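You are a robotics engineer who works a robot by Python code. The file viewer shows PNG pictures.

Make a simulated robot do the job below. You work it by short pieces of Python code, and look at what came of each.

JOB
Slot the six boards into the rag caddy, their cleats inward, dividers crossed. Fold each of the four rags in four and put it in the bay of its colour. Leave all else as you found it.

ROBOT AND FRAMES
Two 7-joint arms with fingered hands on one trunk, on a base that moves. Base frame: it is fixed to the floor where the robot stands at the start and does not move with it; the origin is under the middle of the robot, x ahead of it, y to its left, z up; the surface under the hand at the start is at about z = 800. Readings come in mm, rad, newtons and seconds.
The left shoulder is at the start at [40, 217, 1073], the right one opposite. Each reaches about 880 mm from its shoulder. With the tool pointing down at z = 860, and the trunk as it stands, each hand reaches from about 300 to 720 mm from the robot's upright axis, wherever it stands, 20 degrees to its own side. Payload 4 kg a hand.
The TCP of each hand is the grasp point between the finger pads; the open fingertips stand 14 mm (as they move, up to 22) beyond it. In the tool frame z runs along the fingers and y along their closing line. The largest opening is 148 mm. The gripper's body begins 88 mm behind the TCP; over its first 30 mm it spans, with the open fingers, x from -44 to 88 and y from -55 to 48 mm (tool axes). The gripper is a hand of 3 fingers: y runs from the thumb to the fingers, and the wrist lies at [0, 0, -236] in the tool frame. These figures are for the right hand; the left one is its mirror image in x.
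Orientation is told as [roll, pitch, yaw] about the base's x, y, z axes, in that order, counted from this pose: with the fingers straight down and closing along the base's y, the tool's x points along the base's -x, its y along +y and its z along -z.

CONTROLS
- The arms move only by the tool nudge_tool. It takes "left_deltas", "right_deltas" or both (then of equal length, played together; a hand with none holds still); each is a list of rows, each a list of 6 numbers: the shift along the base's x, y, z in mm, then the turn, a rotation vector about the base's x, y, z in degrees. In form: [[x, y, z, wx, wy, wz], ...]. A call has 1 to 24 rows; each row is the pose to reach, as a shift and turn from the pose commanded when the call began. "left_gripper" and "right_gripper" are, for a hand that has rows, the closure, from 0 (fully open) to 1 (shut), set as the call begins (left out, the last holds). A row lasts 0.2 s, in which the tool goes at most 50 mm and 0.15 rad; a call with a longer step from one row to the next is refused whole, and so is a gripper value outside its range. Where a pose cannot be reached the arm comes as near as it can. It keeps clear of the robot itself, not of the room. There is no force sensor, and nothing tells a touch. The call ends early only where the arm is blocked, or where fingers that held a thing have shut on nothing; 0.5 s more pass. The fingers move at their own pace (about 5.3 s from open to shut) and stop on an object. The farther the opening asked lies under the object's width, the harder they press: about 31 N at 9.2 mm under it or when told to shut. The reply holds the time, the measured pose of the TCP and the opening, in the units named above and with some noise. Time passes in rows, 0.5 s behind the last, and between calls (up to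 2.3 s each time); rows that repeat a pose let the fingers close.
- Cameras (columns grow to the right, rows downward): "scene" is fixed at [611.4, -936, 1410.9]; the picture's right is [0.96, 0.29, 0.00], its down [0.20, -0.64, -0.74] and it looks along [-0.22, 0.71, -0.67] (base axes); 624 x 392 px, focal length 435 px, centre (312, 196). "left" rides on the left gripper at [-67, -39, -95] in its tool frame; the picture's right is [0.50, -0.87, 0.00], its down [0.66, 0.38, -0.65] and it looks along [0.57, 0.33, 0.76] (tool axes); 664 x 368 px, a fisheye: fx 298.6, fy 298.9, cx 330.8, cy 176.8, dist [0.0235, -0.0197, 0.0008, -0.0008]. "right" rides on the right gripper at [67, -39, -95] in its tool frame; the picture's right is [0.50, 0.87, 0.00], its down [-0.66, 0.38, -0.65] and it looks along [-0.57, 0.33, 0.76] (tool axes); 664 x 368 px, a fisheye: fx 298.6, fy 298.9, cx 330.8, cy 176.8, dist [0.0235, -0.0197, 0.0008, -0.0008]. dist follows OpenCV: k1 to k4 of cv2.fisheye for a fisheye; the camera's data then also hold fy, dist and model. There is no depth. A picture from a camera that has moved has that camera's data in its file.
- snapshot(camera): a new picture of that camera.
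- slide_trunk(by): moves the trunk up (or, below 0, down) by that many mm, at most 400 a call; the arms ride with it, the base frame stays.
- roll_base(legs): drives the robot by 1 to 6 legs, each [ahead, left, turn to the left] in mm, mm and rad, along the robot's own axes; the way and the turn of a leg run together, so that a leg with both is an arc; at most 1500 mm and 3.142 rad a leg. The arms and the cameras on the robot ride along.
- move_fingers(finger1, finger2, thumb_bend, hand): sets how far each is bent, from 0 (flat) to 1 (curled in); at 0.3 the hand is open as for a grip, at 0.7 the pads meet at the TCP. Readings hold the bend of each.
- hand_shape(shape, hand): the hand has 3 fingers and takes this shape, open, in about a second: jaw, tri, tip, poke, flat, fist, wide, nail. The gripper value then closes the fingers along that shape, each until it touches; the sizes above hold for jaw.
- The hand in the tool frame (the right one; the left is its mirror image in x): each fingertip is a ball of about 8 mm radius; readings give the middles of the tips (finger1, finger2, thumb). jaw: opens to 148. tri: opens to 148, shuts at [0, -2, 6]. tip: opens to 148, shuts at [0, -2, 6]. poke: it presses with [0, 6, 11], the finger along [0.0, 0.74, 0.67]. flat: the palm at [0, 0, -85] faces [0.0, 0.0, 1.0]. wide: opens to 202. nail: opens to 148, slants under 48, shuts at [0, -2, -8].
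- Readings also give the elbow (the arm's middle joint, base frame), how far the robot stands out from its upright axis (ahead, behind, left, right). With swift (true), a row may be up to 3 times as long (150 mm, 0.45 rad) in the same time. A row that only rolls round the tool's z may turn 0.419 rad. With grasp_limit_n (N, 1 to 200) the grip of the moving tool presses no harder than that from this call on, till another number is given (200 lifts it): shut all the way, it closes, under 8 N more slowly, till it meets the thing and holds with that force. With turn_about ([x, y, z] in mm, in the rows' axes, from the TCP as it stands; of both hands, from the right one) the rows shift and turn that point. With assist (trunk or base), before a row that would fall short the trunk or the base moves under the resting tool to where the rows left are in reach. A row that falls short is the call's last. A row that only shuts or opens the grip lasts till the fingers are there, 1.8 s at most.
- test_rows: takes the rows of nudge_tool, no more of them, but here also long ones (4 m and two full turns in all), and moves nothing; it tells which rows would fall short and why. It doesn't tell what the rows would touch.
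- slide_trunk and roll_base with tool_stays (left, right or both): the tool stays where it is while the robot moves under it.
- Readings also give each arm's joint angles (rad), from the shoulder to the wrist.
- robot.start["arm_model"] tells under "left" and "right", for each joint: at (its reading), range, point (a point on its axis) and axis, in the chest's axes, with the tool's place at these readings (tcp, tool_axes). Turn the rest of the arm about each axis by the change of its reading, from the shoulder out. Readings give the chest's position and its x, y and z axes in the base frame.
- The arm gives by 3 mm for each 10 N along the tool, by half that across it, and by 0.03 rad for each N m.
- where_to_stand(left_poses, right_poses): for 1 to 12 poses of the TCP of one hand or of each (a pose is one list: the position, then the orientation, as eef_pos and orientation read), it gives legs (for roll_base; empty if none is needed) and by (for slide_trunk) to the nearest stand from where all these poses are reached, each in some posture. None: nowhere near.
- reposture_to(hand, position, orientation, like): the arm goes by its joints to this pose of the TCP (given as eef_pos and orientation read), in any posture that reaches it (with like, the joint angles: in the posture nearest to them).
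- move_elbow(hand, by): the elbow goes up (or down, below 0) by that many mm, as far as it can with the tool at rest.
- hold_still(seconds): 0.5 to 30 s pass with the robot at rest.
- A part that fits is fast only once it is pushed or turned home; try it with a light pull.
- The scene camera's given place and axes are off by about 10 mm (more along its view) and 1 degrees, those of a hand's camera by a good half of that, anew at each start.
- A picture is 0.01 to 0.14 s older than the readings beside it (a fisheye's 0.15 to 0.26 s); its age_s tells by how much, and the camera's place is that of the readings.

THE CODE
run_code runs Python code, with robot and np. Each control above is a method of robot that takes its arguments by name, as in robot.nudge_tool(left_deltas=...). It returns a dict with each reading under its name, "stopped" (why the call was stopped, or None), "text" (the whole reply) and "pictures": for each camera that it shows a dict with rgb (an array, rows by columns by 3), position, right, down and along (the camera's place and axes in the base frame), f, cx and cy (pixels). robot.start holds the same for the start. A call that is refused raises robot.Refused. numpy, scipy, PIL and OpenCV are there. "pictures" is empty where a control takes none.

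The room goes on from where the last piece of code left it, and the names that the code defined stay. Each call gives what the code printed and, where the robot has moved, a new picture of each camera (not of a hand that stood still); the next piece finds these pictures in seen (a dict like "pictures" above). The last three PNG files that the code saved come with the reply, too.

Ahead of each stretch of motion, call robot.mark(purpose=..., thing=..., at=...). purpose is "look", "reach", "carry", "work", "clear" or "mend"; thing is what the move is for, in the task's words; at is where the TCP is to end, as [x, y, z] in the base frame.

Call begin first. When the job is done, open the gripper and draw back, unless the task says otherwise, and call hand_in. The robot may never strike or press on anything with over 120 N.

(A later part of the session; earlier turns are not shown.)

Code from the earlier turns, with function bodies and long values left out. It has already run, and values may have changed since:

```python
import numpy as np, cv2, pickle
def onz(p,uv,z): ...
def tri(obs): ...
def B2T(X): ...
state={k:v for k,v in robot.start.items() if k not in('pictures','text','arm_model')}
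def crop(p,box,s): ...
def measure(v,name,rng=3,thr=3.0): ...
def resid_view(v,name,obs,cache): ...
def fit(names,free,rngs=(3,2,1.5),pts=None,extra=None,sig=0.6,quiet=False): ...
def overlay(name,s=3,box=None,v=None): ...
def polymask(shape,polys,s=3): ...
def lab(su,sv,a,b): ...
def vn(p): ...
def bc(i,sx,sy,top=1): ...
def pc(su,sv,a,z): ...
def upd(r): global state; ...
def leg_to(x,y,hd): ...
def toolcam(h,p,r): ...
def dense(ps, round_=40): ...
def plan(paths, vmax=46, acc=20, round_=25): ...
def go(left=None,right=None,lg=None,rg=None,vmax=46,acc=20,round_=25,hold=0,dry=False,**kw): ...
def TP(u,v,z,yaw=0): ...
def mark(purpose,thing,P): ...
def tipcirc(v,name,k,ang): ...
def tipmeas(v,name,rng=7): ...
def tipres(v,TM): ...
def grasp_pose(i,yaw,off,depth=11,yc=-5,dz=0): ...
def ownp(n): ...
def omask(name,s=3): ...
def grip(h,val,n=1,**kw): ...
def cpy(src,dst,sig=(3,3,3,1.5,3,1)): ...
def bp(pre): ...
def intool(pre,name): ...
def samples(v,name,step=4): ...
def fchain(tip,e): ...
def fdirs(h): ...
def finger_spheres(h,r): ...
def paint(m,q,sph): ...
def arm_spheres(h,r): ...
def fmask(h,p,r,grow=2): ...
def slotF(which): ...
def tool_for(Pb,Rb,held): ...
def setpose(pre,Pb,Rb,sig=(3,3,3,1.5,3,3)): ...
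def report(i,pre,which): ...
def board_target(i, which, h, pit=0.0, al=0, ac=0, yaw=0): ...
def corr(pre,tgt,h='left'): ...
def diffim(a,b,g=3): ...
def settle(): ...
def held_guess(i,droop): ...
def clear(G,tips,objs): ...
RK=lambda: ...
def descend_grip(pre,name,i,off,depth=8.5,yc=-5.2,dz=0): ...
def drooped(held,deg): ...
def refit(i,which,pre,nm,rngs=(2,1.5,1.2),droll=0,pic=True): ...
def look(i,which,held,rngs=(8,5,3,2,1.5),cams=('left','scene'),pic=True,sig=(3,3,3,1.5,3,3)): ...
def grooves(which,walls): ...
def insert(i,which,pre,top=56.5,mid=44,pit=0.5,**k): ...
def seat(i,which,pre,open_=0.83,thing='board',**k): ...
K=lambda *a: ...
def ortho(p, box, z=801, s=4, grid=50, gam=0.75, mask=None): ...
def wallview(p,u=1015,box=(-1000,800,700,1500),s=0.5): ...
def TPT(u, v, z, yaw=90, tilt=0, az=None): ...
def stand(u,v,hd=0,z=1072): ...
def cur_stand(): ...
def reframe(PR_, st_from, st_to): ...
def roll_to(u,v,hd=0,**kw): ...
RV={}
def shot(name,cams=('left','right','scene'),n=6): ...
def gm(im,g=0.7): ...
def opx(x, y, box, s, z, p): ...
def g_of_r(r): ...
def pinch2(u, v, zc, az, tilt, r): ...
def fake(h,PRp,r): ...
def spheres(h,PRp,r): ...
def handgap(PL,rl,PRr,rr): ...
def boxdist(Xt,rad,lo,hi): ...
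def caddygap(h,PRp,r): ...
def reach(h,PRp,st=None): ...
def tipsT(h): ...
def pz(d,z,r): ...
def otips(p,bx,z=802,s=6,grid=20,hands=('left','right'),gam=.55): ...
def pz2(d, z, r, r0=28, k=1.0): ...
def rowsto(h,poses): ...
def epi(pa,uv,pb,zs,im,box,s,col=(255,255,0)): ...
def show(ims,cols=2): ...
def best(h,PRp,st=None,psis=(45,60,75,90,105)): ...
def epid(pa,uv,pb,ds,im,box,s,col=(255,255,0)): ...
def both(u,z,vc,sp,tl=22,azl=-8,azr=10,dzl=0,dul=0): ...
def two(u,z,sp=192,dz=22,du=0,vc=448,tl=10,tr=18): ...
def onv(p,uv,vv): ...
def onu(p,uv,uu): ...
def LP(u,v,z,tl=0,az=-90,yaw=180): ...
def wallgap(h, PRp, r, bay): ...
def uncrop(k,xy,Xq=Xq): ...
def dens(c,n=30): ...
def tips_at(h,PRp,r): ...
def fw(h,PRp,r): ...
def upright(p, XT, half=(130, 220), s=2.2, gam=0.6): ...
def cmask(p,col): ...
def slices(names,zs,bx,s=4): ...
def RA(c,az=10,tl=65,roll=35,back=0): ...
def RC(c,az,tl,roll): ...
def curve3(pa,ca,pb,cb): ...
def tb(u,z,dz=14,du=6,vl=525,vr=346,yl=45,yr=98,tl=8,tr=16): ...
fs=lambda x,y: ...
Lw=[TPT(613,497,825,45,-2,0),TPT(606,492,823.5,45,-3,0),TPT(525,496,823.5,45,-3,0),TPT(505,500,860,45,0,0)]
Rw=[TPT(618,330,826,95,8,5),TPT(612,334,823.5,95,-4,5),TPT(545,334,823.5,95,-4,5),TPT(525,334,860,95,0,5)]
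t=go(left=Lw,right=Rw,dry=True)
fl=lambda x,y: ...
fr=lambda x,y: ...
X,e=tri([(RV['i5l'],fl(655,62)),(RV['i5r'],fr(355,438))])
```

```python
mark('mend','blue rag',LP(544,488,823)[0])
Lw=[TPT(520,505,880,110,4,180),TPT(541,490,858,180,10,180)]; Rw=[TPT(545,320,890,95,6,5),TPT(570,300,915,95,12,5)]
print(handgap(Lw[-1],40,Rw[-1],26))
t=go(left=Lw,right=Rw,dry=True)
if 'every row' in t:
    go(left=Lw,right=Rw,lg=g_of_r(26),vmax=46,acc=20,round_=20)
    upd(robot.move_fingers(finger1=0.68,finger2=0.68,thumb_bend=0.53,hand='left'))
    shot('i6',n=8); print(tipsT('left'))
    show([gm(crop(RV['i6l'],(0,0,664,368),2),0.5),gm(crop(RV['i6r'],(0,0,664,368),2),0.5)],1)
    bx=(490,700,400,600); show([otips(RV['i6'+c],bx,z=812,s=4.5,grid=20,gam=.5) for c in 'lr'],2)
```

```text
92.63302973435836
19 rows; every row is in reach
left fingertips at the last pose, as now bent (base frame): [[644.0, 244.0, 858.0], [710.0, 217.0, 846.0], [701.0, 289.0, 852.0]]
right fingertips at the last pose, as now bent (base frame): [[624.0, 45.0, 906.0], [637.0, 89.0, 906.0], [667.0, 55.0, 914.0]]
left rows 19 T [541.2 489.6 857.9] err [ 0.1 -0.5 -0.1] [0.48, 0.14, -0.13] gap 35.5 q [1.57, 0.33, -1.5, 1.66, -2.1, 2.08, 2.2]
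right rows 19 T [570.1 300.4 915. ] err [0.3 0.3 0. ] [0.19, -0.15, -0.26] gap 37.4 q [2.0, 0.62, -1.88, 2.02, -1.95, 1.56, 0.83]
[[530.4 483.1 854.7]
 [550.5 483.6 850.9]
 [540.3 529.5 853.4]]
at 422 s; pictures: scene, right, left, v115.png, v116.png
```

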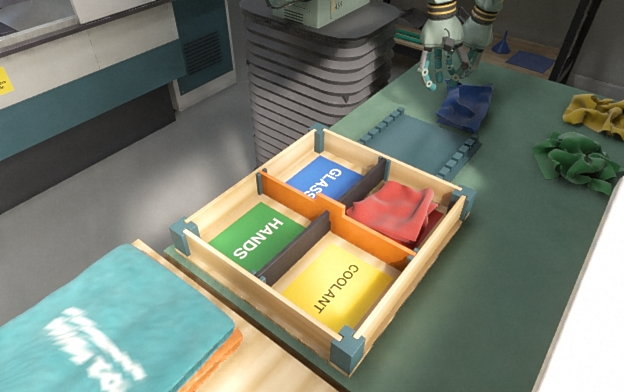

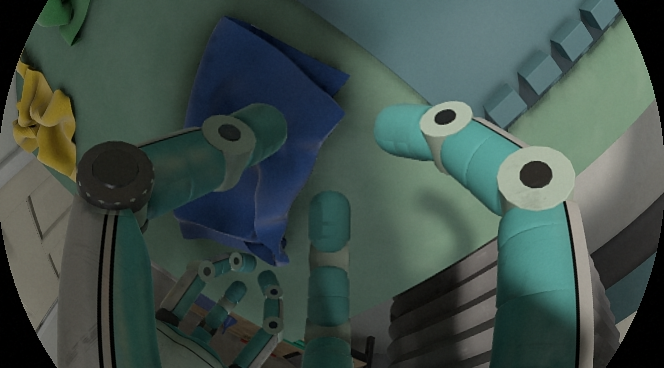

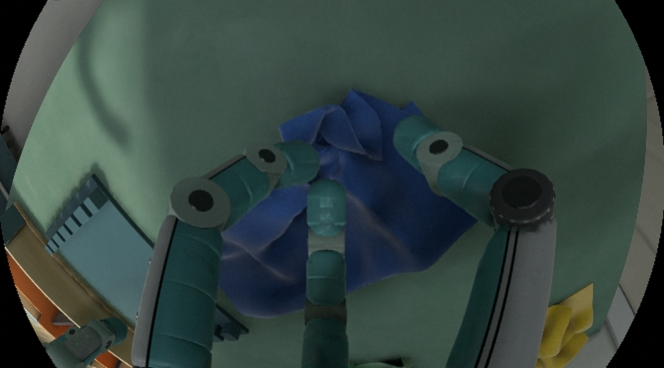

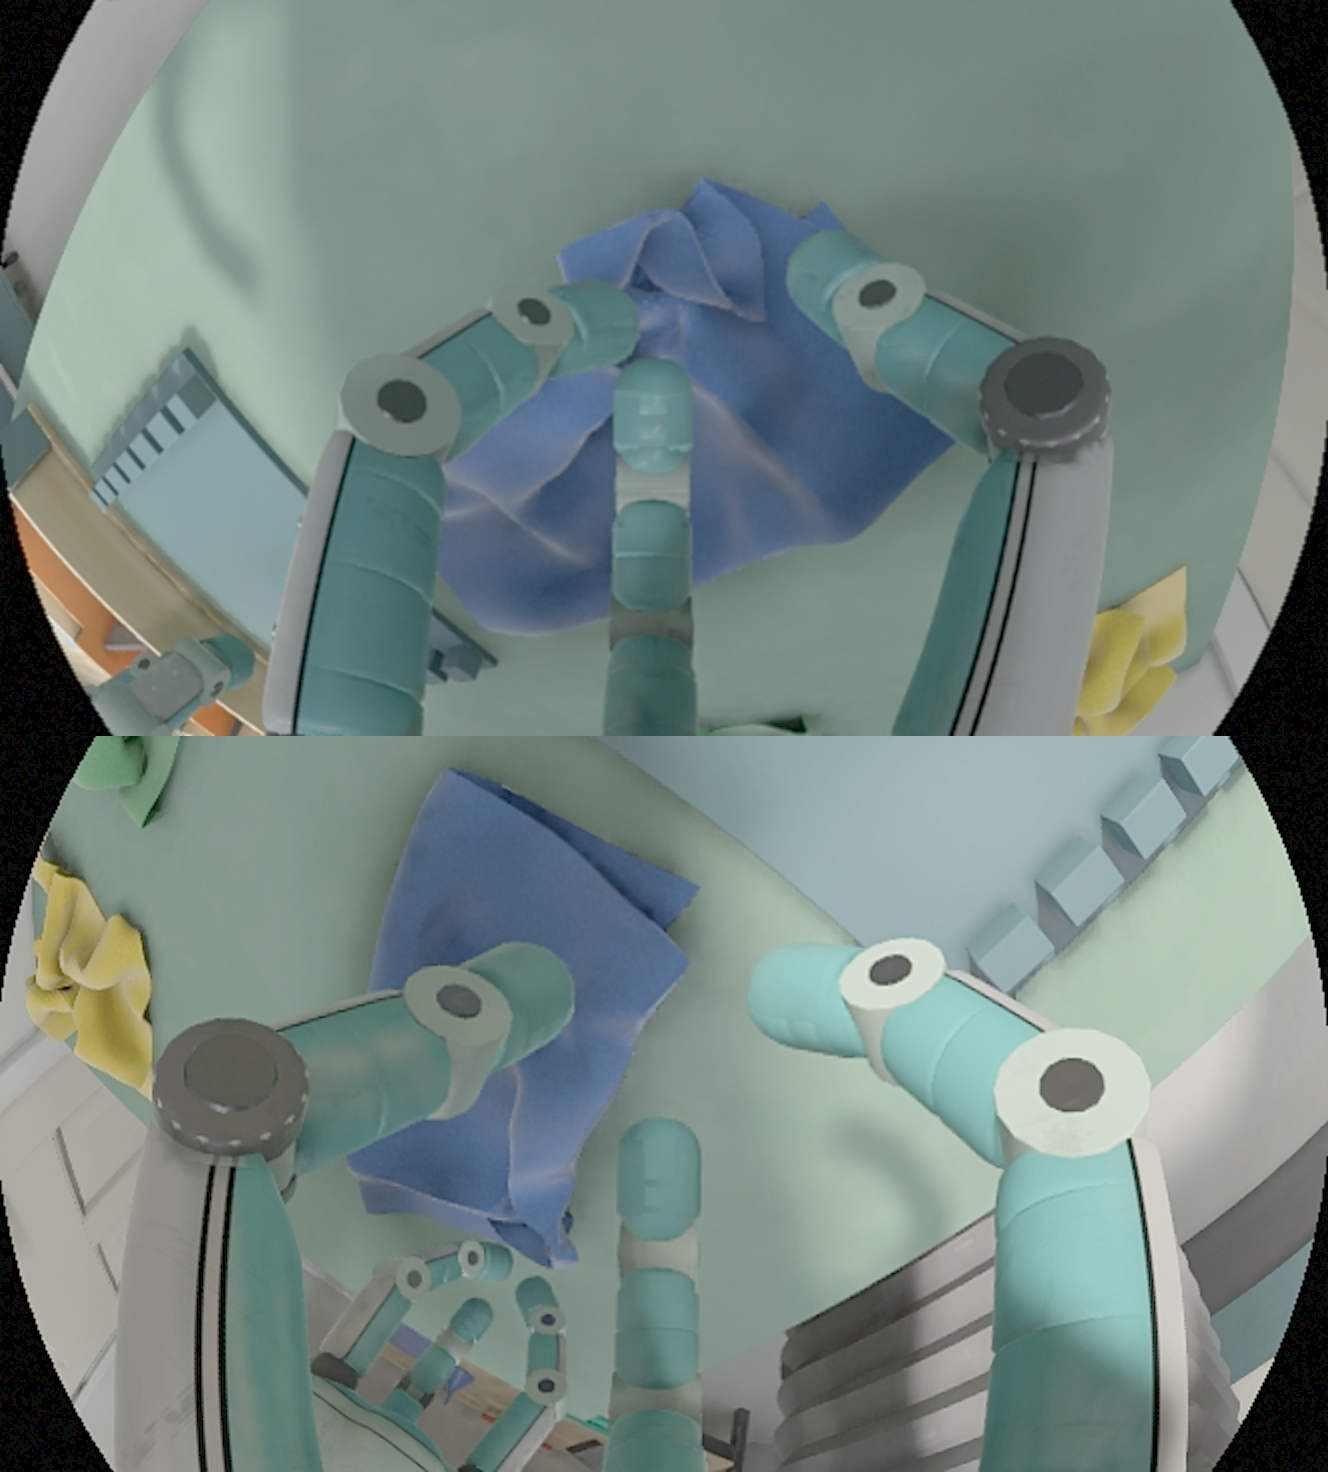

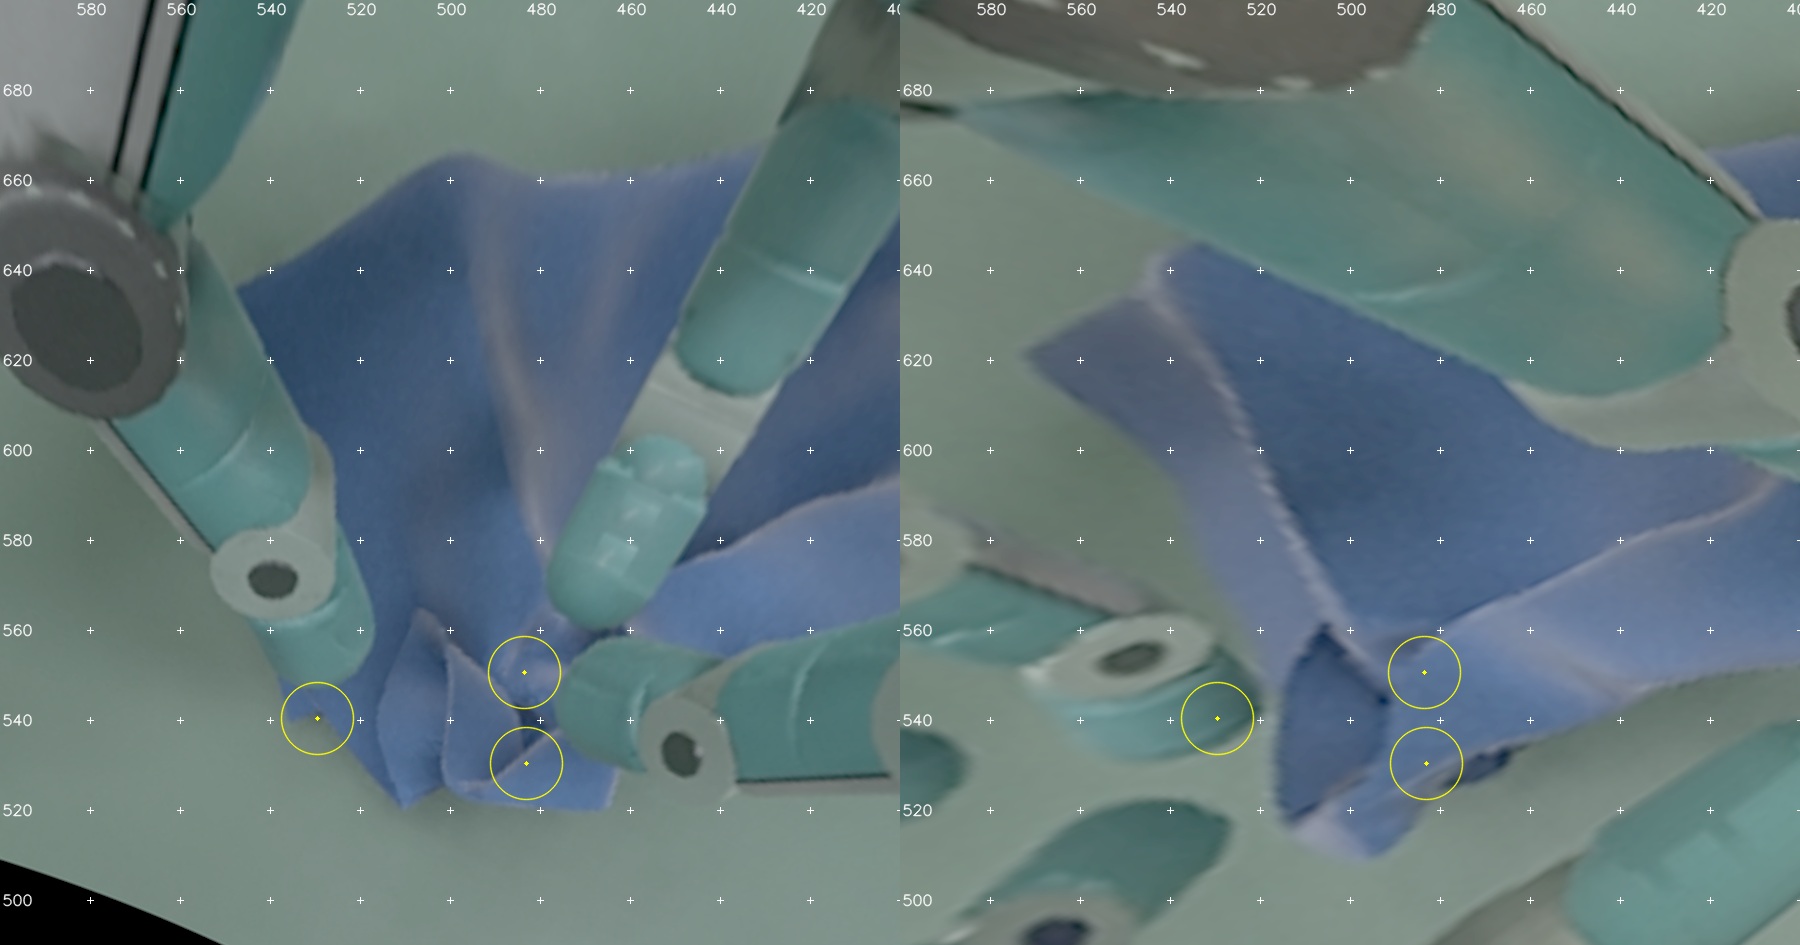

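```python
go(left=[TPT(547,489,840,180,10,180),TPT(547,490,823.5,180,10,180)],vmax=14,acc=8,round_=5)
upd(robot.move_fingers(thumb_bend=0.63,hand='left'))
shot('i7',cams=('left',),n=3); print(tipsT('left'))
grip('left',1.0,n=2)
shot('i8',cams=('left','right'),n=3)
show([gm(crop(RV['i7l'],(220,50,470,260),4),0.5),gm(crop(RV['i8l'],(220,50,470,260),4),0.5)],1)
```

```text
left rows 4 T [546.8 490.5 823. ] err [ 0.   0.5 -0.5] [-0.09, 0.07, 0.25] gap 31.7 q [1.51, 0.33, -1.52, 1.65, -2.14, 2.02, 2.21]
[[536.2 484.1 819.5]
 [556.2 484.7 815.8]
 [546.3 512.2 816.6]]
gap 0.0 [[-8.9, -4.1, 7.8], [-7.5, 7.1, 3.8], [-0.5, -7.2, 4.2]] [547.  490.6 822.6]
at 426 s; pictures: scene, left, v117.png
```

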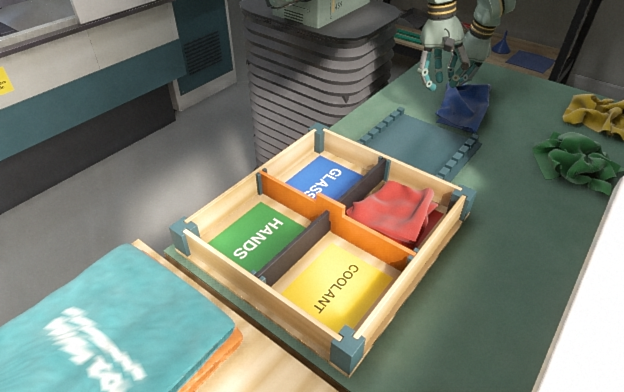

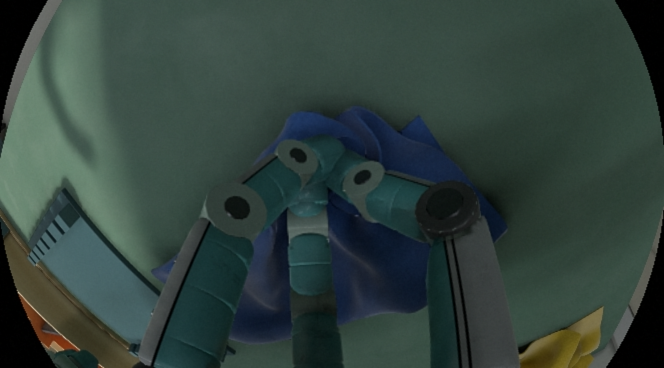

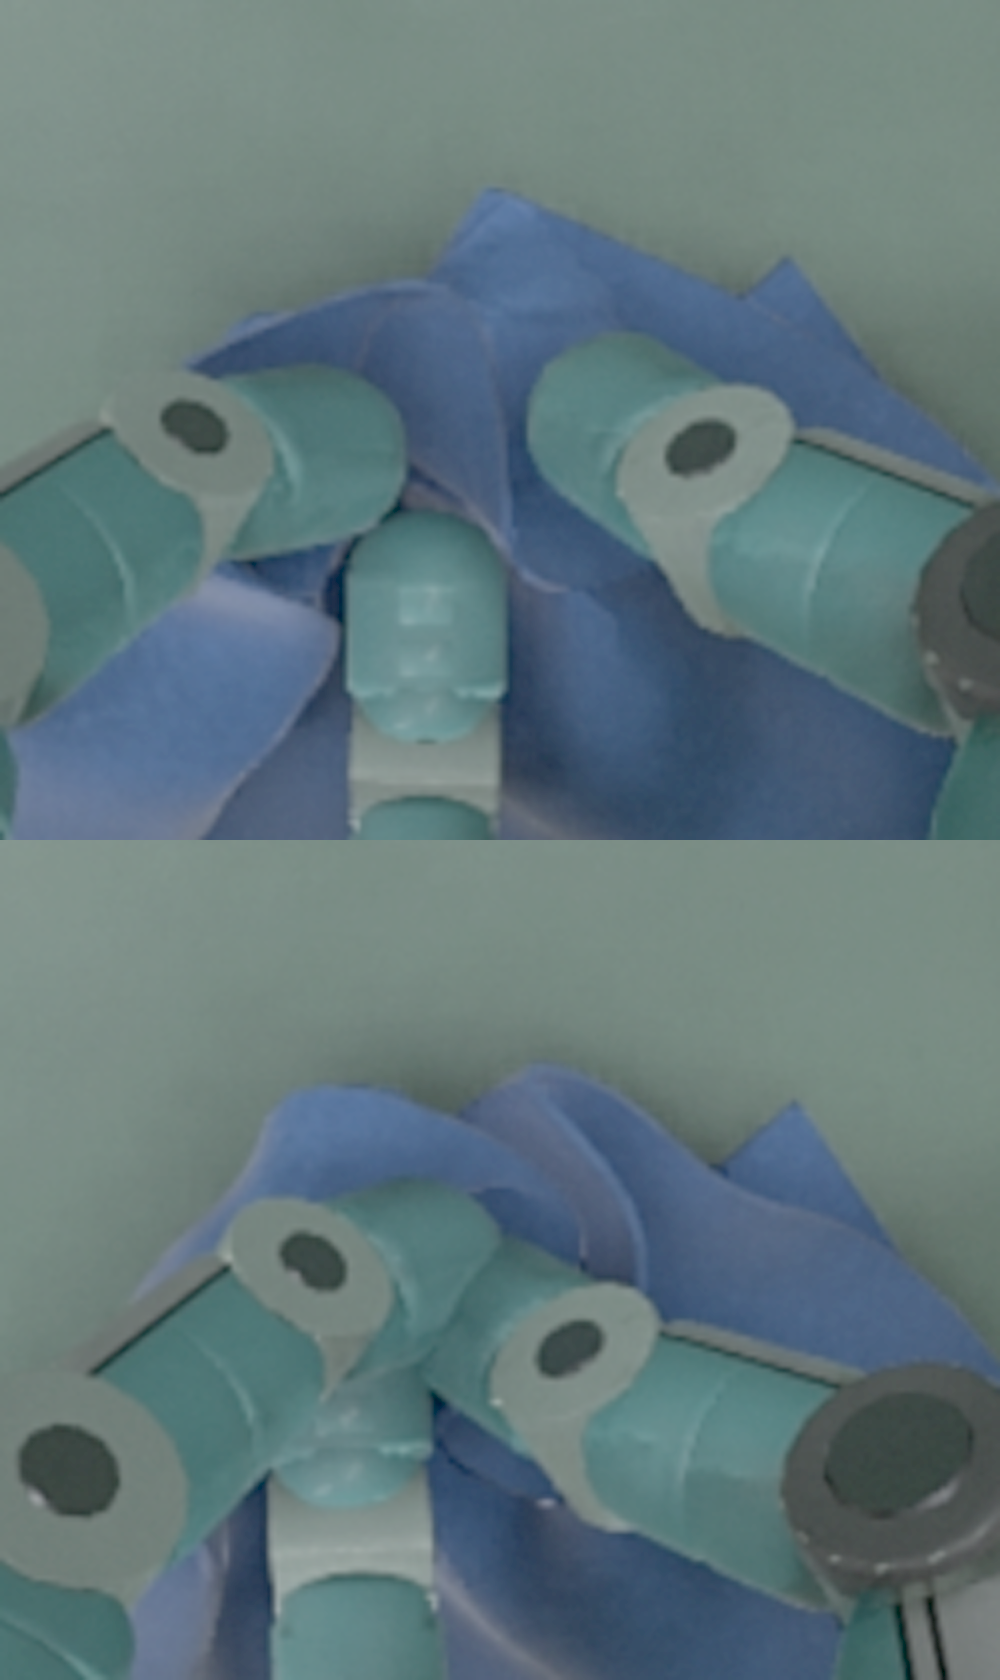

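```python
go(left=[TPT(548,495,850,180,6,180),TPT(556,510,880,182,4,0)],vmax=18,acc=8,round_=10)
settle(); shot('i9',n=3); print(state['left_fingertips'])
show([gm(crop(RV['i9l'],(120,30,560,340),3),0.5),gm(crop(RV['i9r'],(120,100,400,340),4),0.5)],1)
```

```text
left rows 7 T [555.9 509.6 880.4] err [-0.3 -0.3  0.4] [-0.02, -0.13, -0.06] gap 4.3 q [1.62, 0.42, -1.48, 1.87, -2.25, 2.03, 2.37]
[[-6.1, 5.4, 7.5], [9.2, 4.9, 4.9], [0.0, -11.0, 4.7]]
scaled 0.99
at 429 s; pictures: scene, left, v118.png
```

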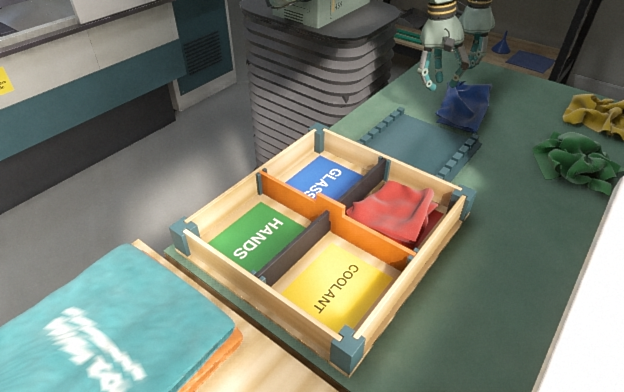

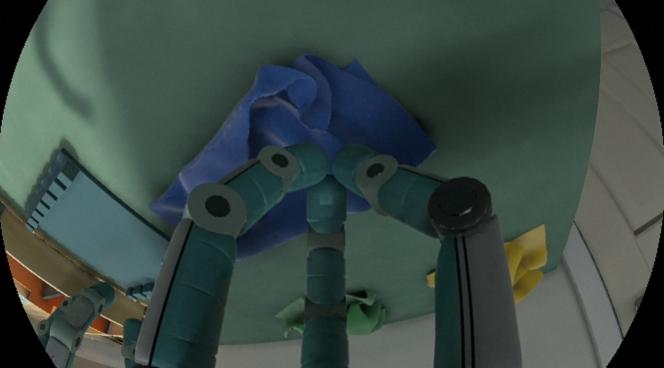

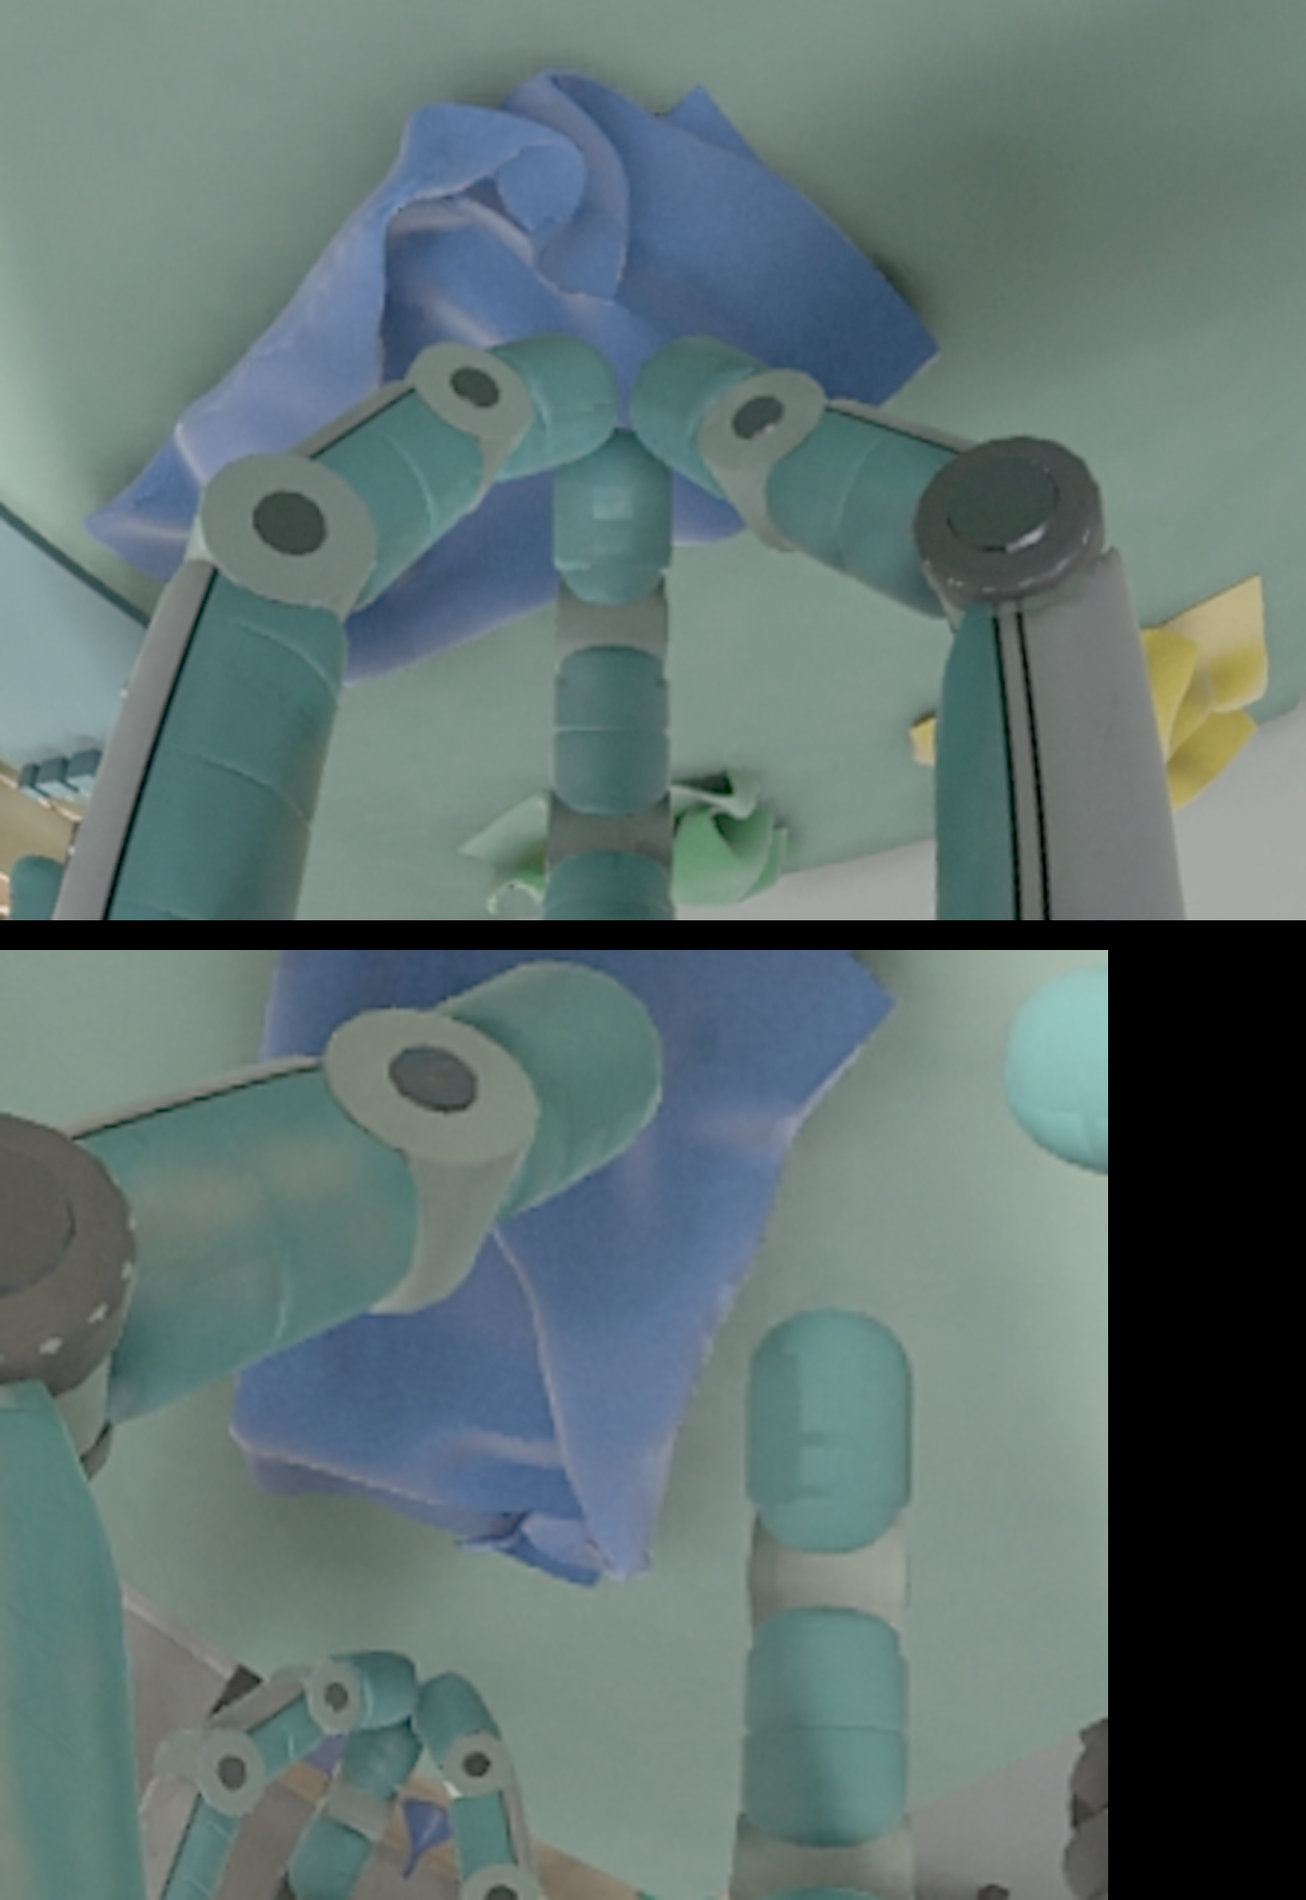

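```python
shot('j1',n=14)
show([gm(crop(RV['j1l'],(200,40,420,200),7),0.45)],1)
show([gm(crop(RV['j1r'],(170,170,320,290),7),0.45),gm(crop(RV['j1s'],(425,70,505,140),10),0.55)],2)
bx=(490,700,380,590); show([ortho(RV['j1'+c],bx,z=812,s=4.4,grid=20,gam=.5) for c in 'lr'],2)
print(B2T(RV['j1l']['position']),B2T(RV['j1r']['position']))
```

```text
scaled 0.905
[476.1 551.4 966.3] [ 590.4  242.  1000.6]
at 429 s; pictures: v119.png, v120.png, v121.png
```

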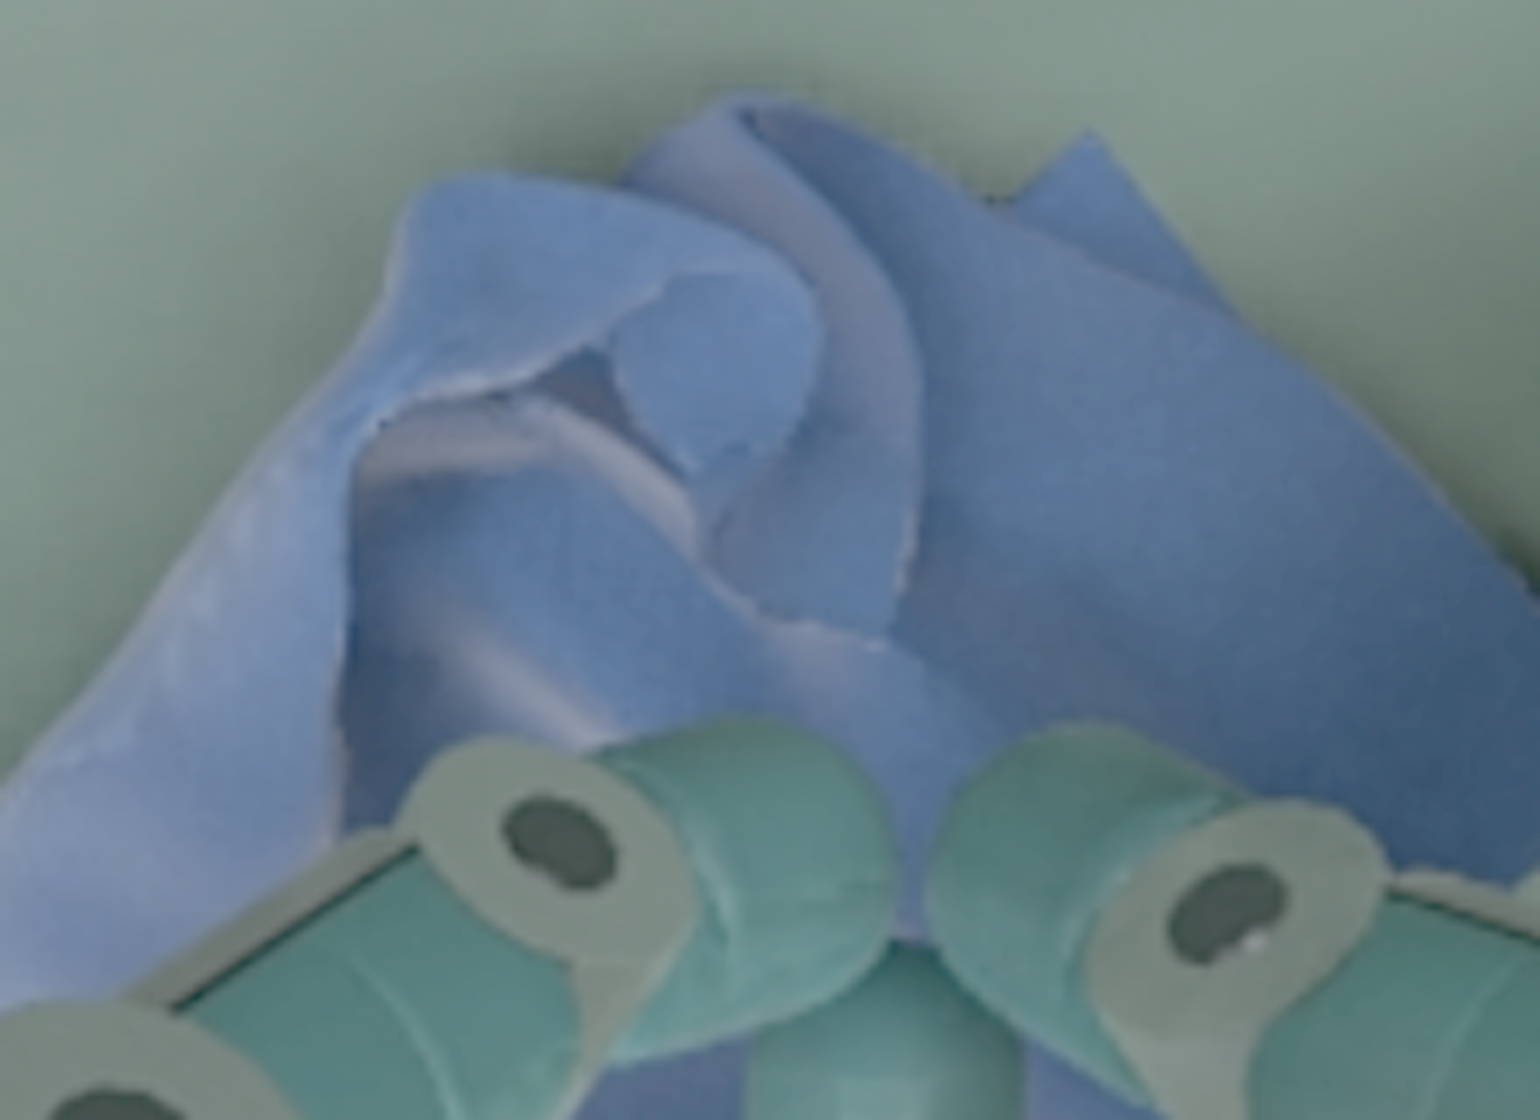

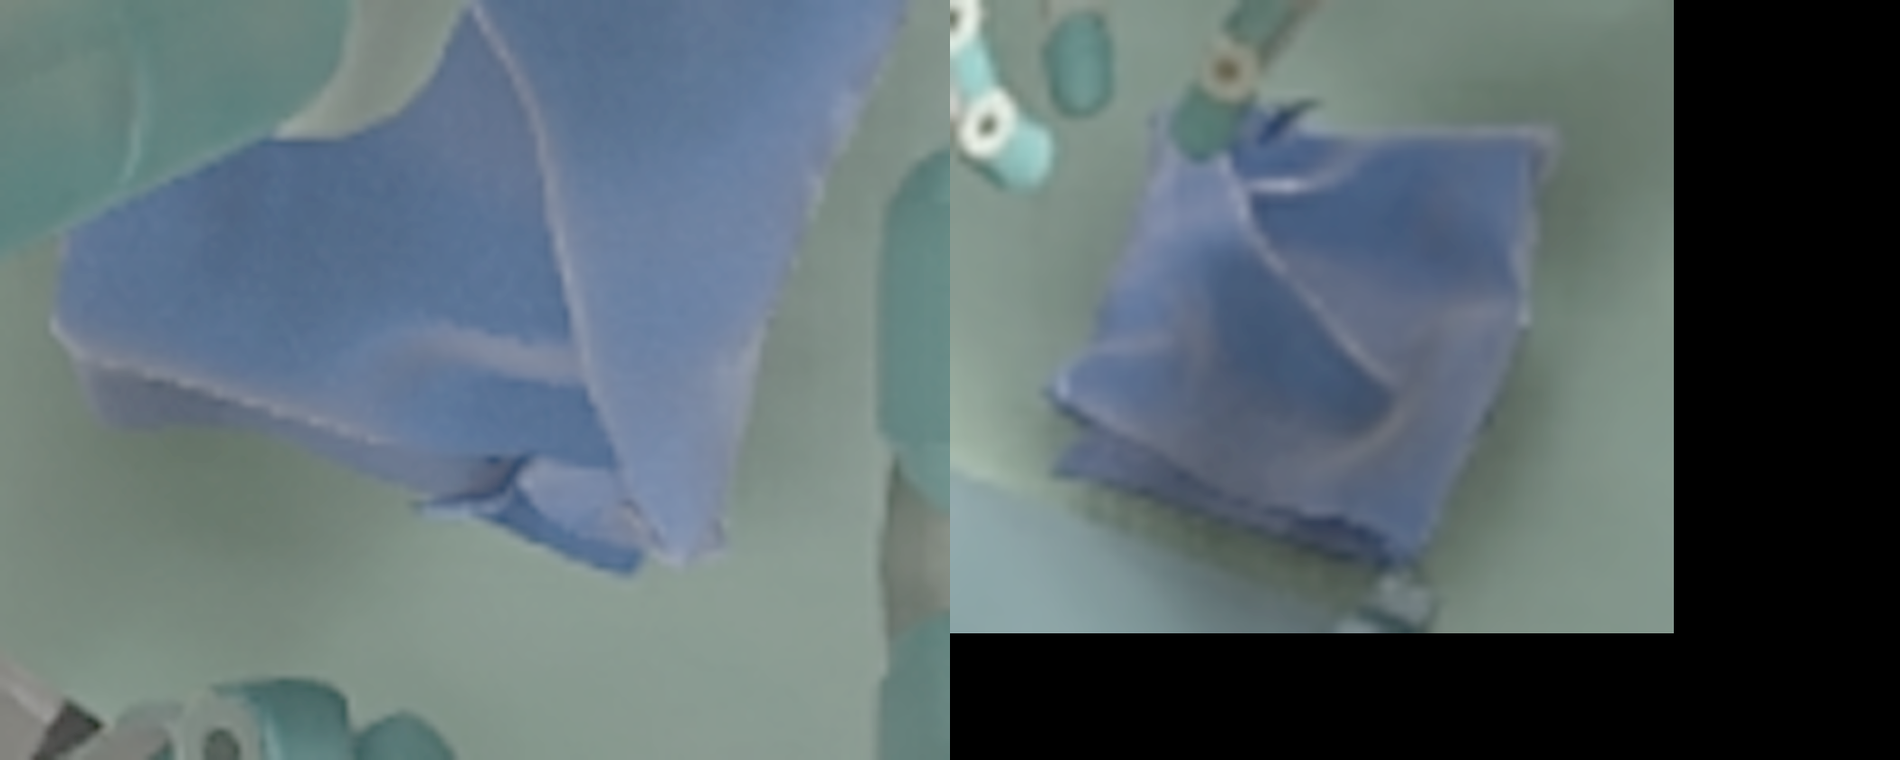

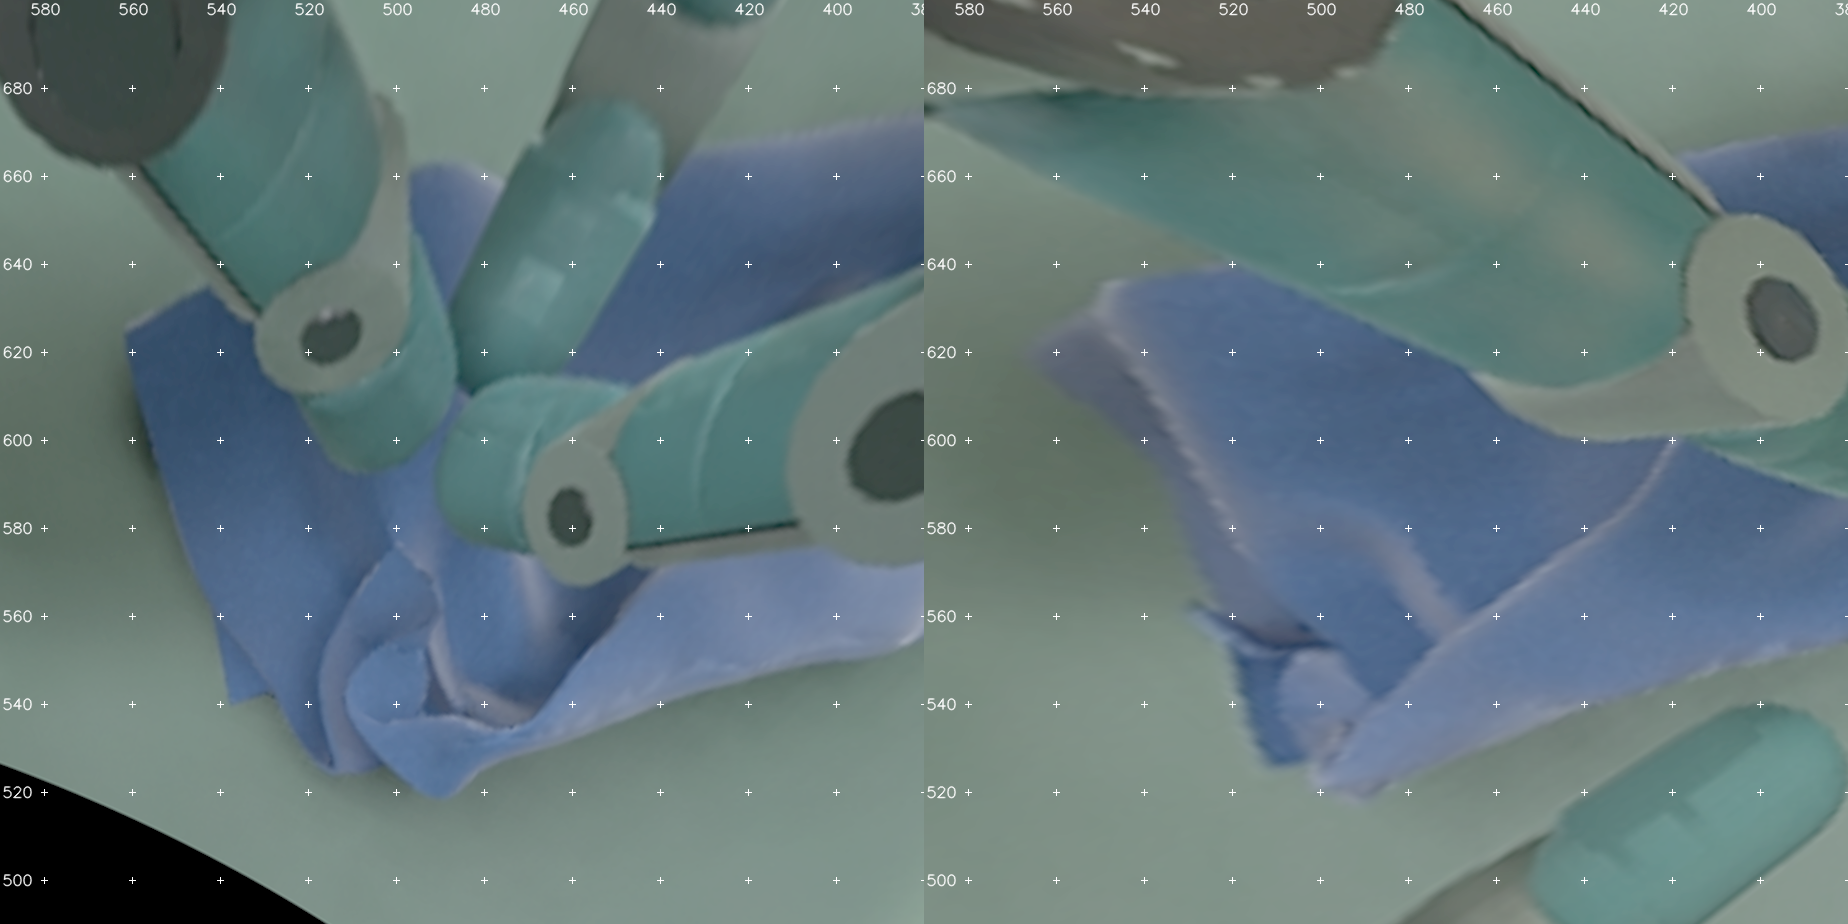

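```python
fl=lambda x,y:(200+x/7,40+y/7); fr=lambda x,y:(170+x/.905/7,170+y/.905/7); fs=lambda x,y:(425+(x/.905-1050)/10,70+y/.905/10)
X,e=tri([(RV['j1l'],fl(885,648)),(RV['j1r'],fr(413,505))]); print('tip',B2T(X),e)
X,e=tri([(RV['j1l'],fl(885,648)),(RV['j1s'],fs(1320,102))]); print('tip',B2T(X),e)
print('left edge'); curve3(RV['j1l'],[fl(*x) for x in [(905,570),(920,460),(915,340),(860,230),(780,150),(735,105)]],RV['j1r'],[fr(*x) for x in [(413,505),(470,517),(520,535),(580,562),(630,577),(642,555)]])
print('hem'); curve3(RV['j1l'],[fl(*x) for x in [(820,625),(760,612),(710,560),(700,480)]],RV['j1r'],[fr(*x) for x in [(413,505),(460,498),(500,490),(520,465),(560,462)]])
print('front'); curve3(RV['j1l'],[fl(*x) for x in [(700,222),(560,180),(430,185),(390,290),(300,420),(150,600),(0,790)]],RV['j1r'],[fr(*x) for x in [(620,510),(680,567),(722,545),(735,450),(770,310),(830,150),(900,10)]])
print('ridge'); curve3(RV['j1r'],[fr(*x) for x in [(75,350),(200,385),(300,412),(400,445)]],RV['j1s'],[fs(*x) for x in [(1555,130),(1450,128),(1300,130)]])
```

```text
tip [565.6 505.2 828.4] [1.7, 1.0]
tip [566.3 504.9 827.7] [1.5, 0.3]
left edge
[329. 121.] [563.1 509.3 824.5] 0.0
[331. 106.] [557.3 513.8 819.1] 0.1
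[331.  89.] [549.5 517.5 814.2] 0.2
[323.  73.] [539.8 517.8 811.8] 0.2
[311.  61.] [530.6 515.6 811.4] 0.1
[305.  55.] [525.8 514.3 810.7] 0.1
hem
[317. 129.] [562.6 501.6 827.6] 0.1
[309. 127.] [559.6 497.7 826.8] 0.0
[301. 120.] [555.2 495.4 823.3] 0.2
[300. 109.] [552.3 495.6 814.9] 0.0
front
[300.  72.] [534.  505.1 806.2] 2.6
[280.  66.] [524.  499.6 812.5] 0.1
[261.  66.] [521.4 486.8 803.4] 0.0
[256.  81.] [522.5 485.7 820.3] 0.1
[243. 100.] [525.5 476.4 827.7] 0.0
[221. 126.] [528.6 461.3 837.1] 0.0
[200. 153.] [534.4 440.4 841.3] 0.0
ridge
[182. 225.] [624.8 513.9 833.9] 0.1
[202. 231.] [604.3 506.1 830.6] 0.0
[217. 235.] [588.4 503.  826.3] 0.3
[233. 240.] [571.6 503.  820.6] 0.0
at 429 s; pictures: none, as the robot has not moved
```

```python
mark('mend','blue rag',TPT(549,506,824)[0])
go(left=[TPT(551,507,862,92,0,0),TPT(549,506,846,90,0,0)],lg=g_of_r(13),round_=10)
upd(robot.move_fingers(thumb_bend=0.54,hand='left'))
go(left=[TPT(549,506,824,90,0,0)],vmax=10,acc=6)
shot('j2',cams=('left','right'),n=4); print(tipsT('left'))
show([gm(crop(RV['j2l'],(220,50,470,260),5),0.45),gm(crop(RV['j2r'],(170,170,340,300),6),0.45)],1)
```

```text
left rows 14 T [549.2 505.8 845.8] err [ 0.1 -0.3 -0.2] [0.0, 0.0, -0.24] gap 10.8 q [1.7, 0.4, -1.7, 1.83, -2.03, 1.76, 0.86]
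left rows 3 T [548.9 506.2 824.2] err [-0.1  0.2  0.2] [0.0, 0.0, -0.13] gap 30.5 q [1.66, 0.4, -1.72, 1.83, -2.06, 1.73, 0.88]
[[543.8 518.1 817.7]
 [542.6 494.9 819.3]
 [586.6 506.2 818.2]]
scaled 0.905
at 434 s; pictures: scene, left, v122.png
```

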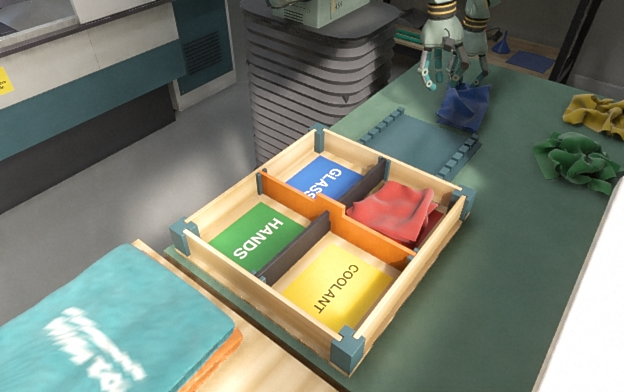

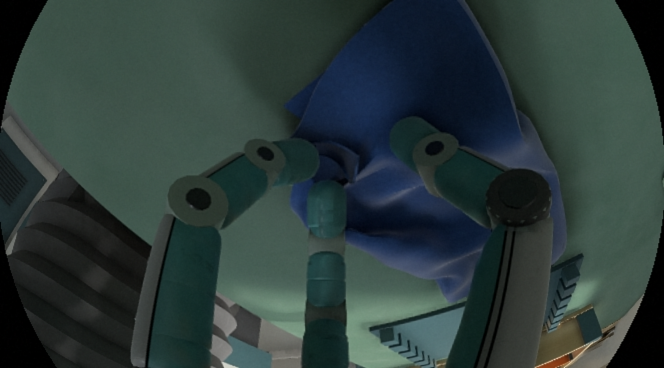

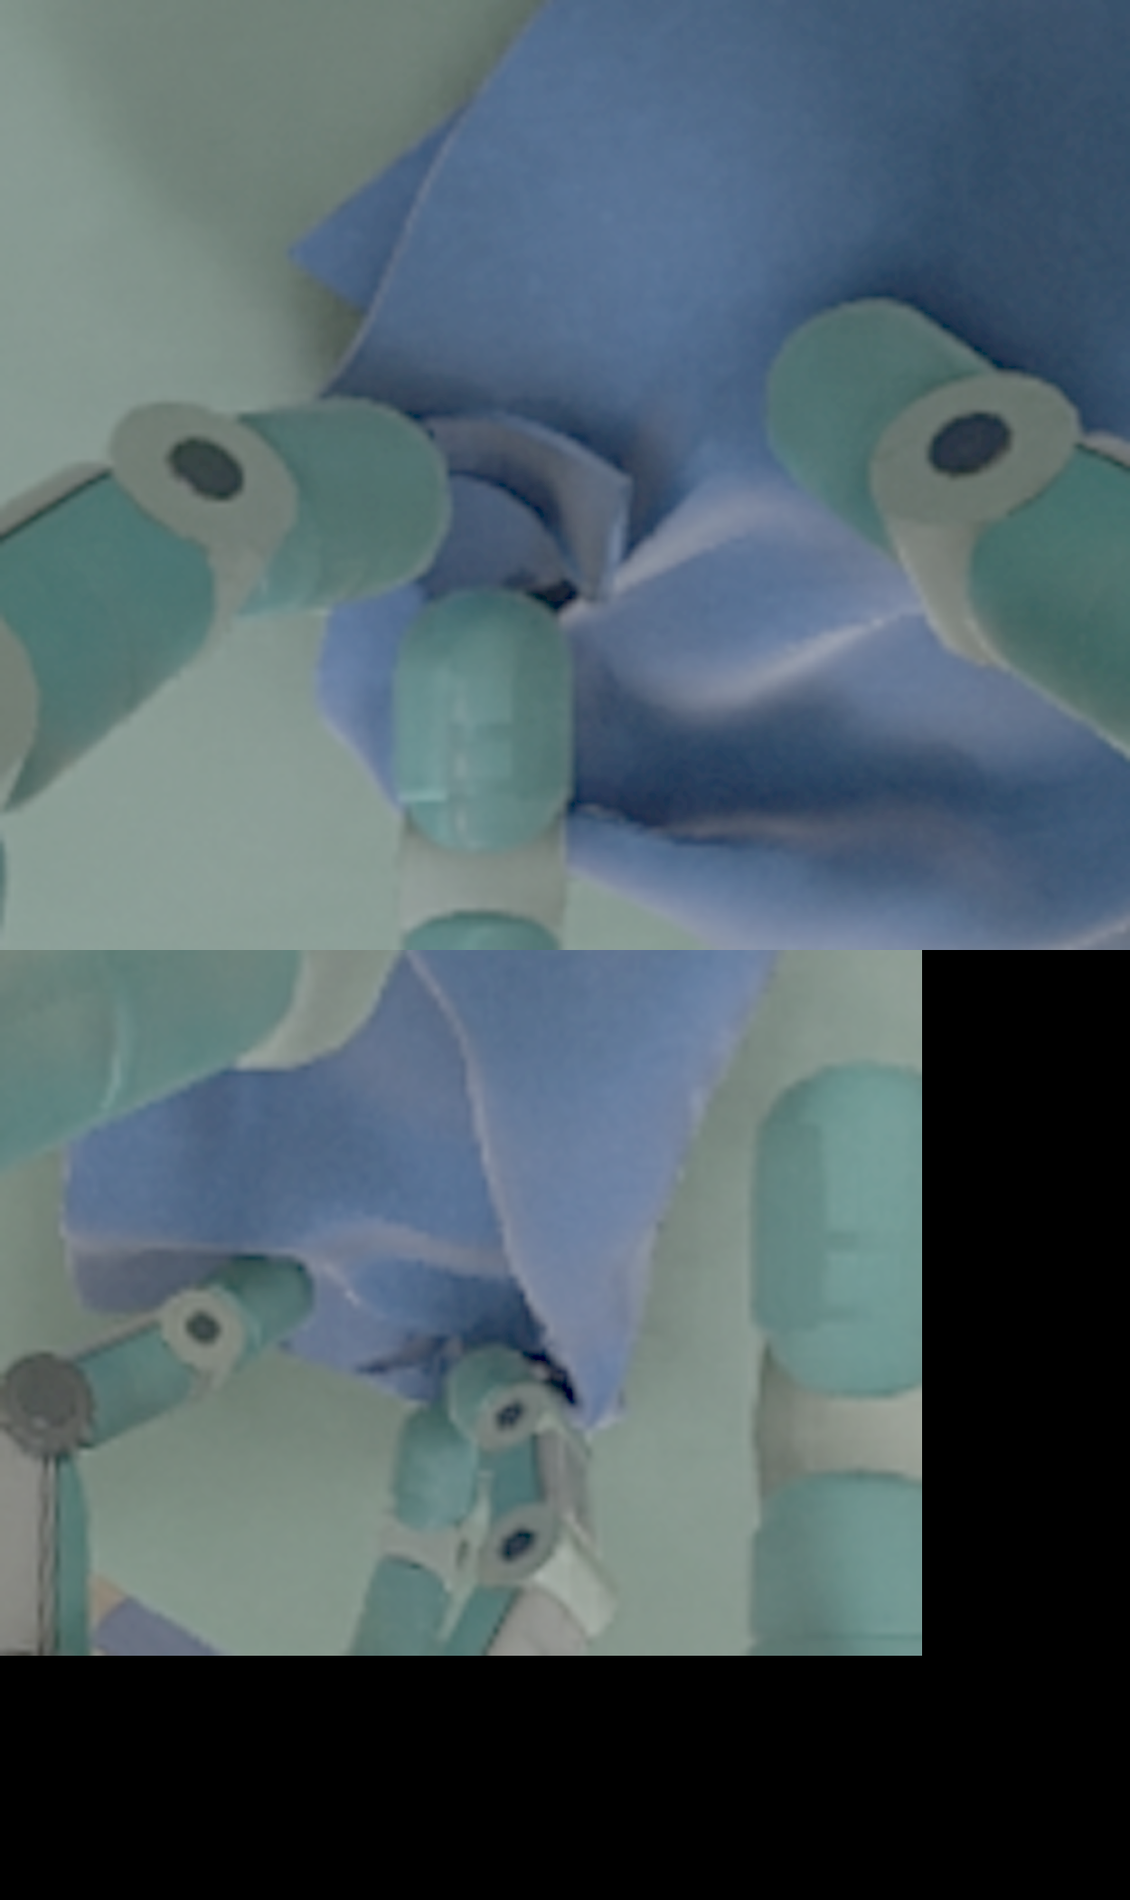

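```python
upd(robot.move_fingers(thumb_bend=0.65,hand='left'))
shot('j3',cams=('left',),n=2)
grip('left',1.0,n=2)
shot('j4',cams=('left',),n=2)
show([gm(crop(RV['j3l'],(250,90,430,240),6),0.45),gm(crop(RV['j4l'],(250,90,430,240),6),0.45)],1)
```

```text
gap 0.0 [[-7.1, -0.9, 6.9], [-1.8, 6.4, 5.6], [-0.5, -7.3, 6.1]] [549.3 505.9 824.8]
at 437 s; pictures: scene, left, v123.png
```

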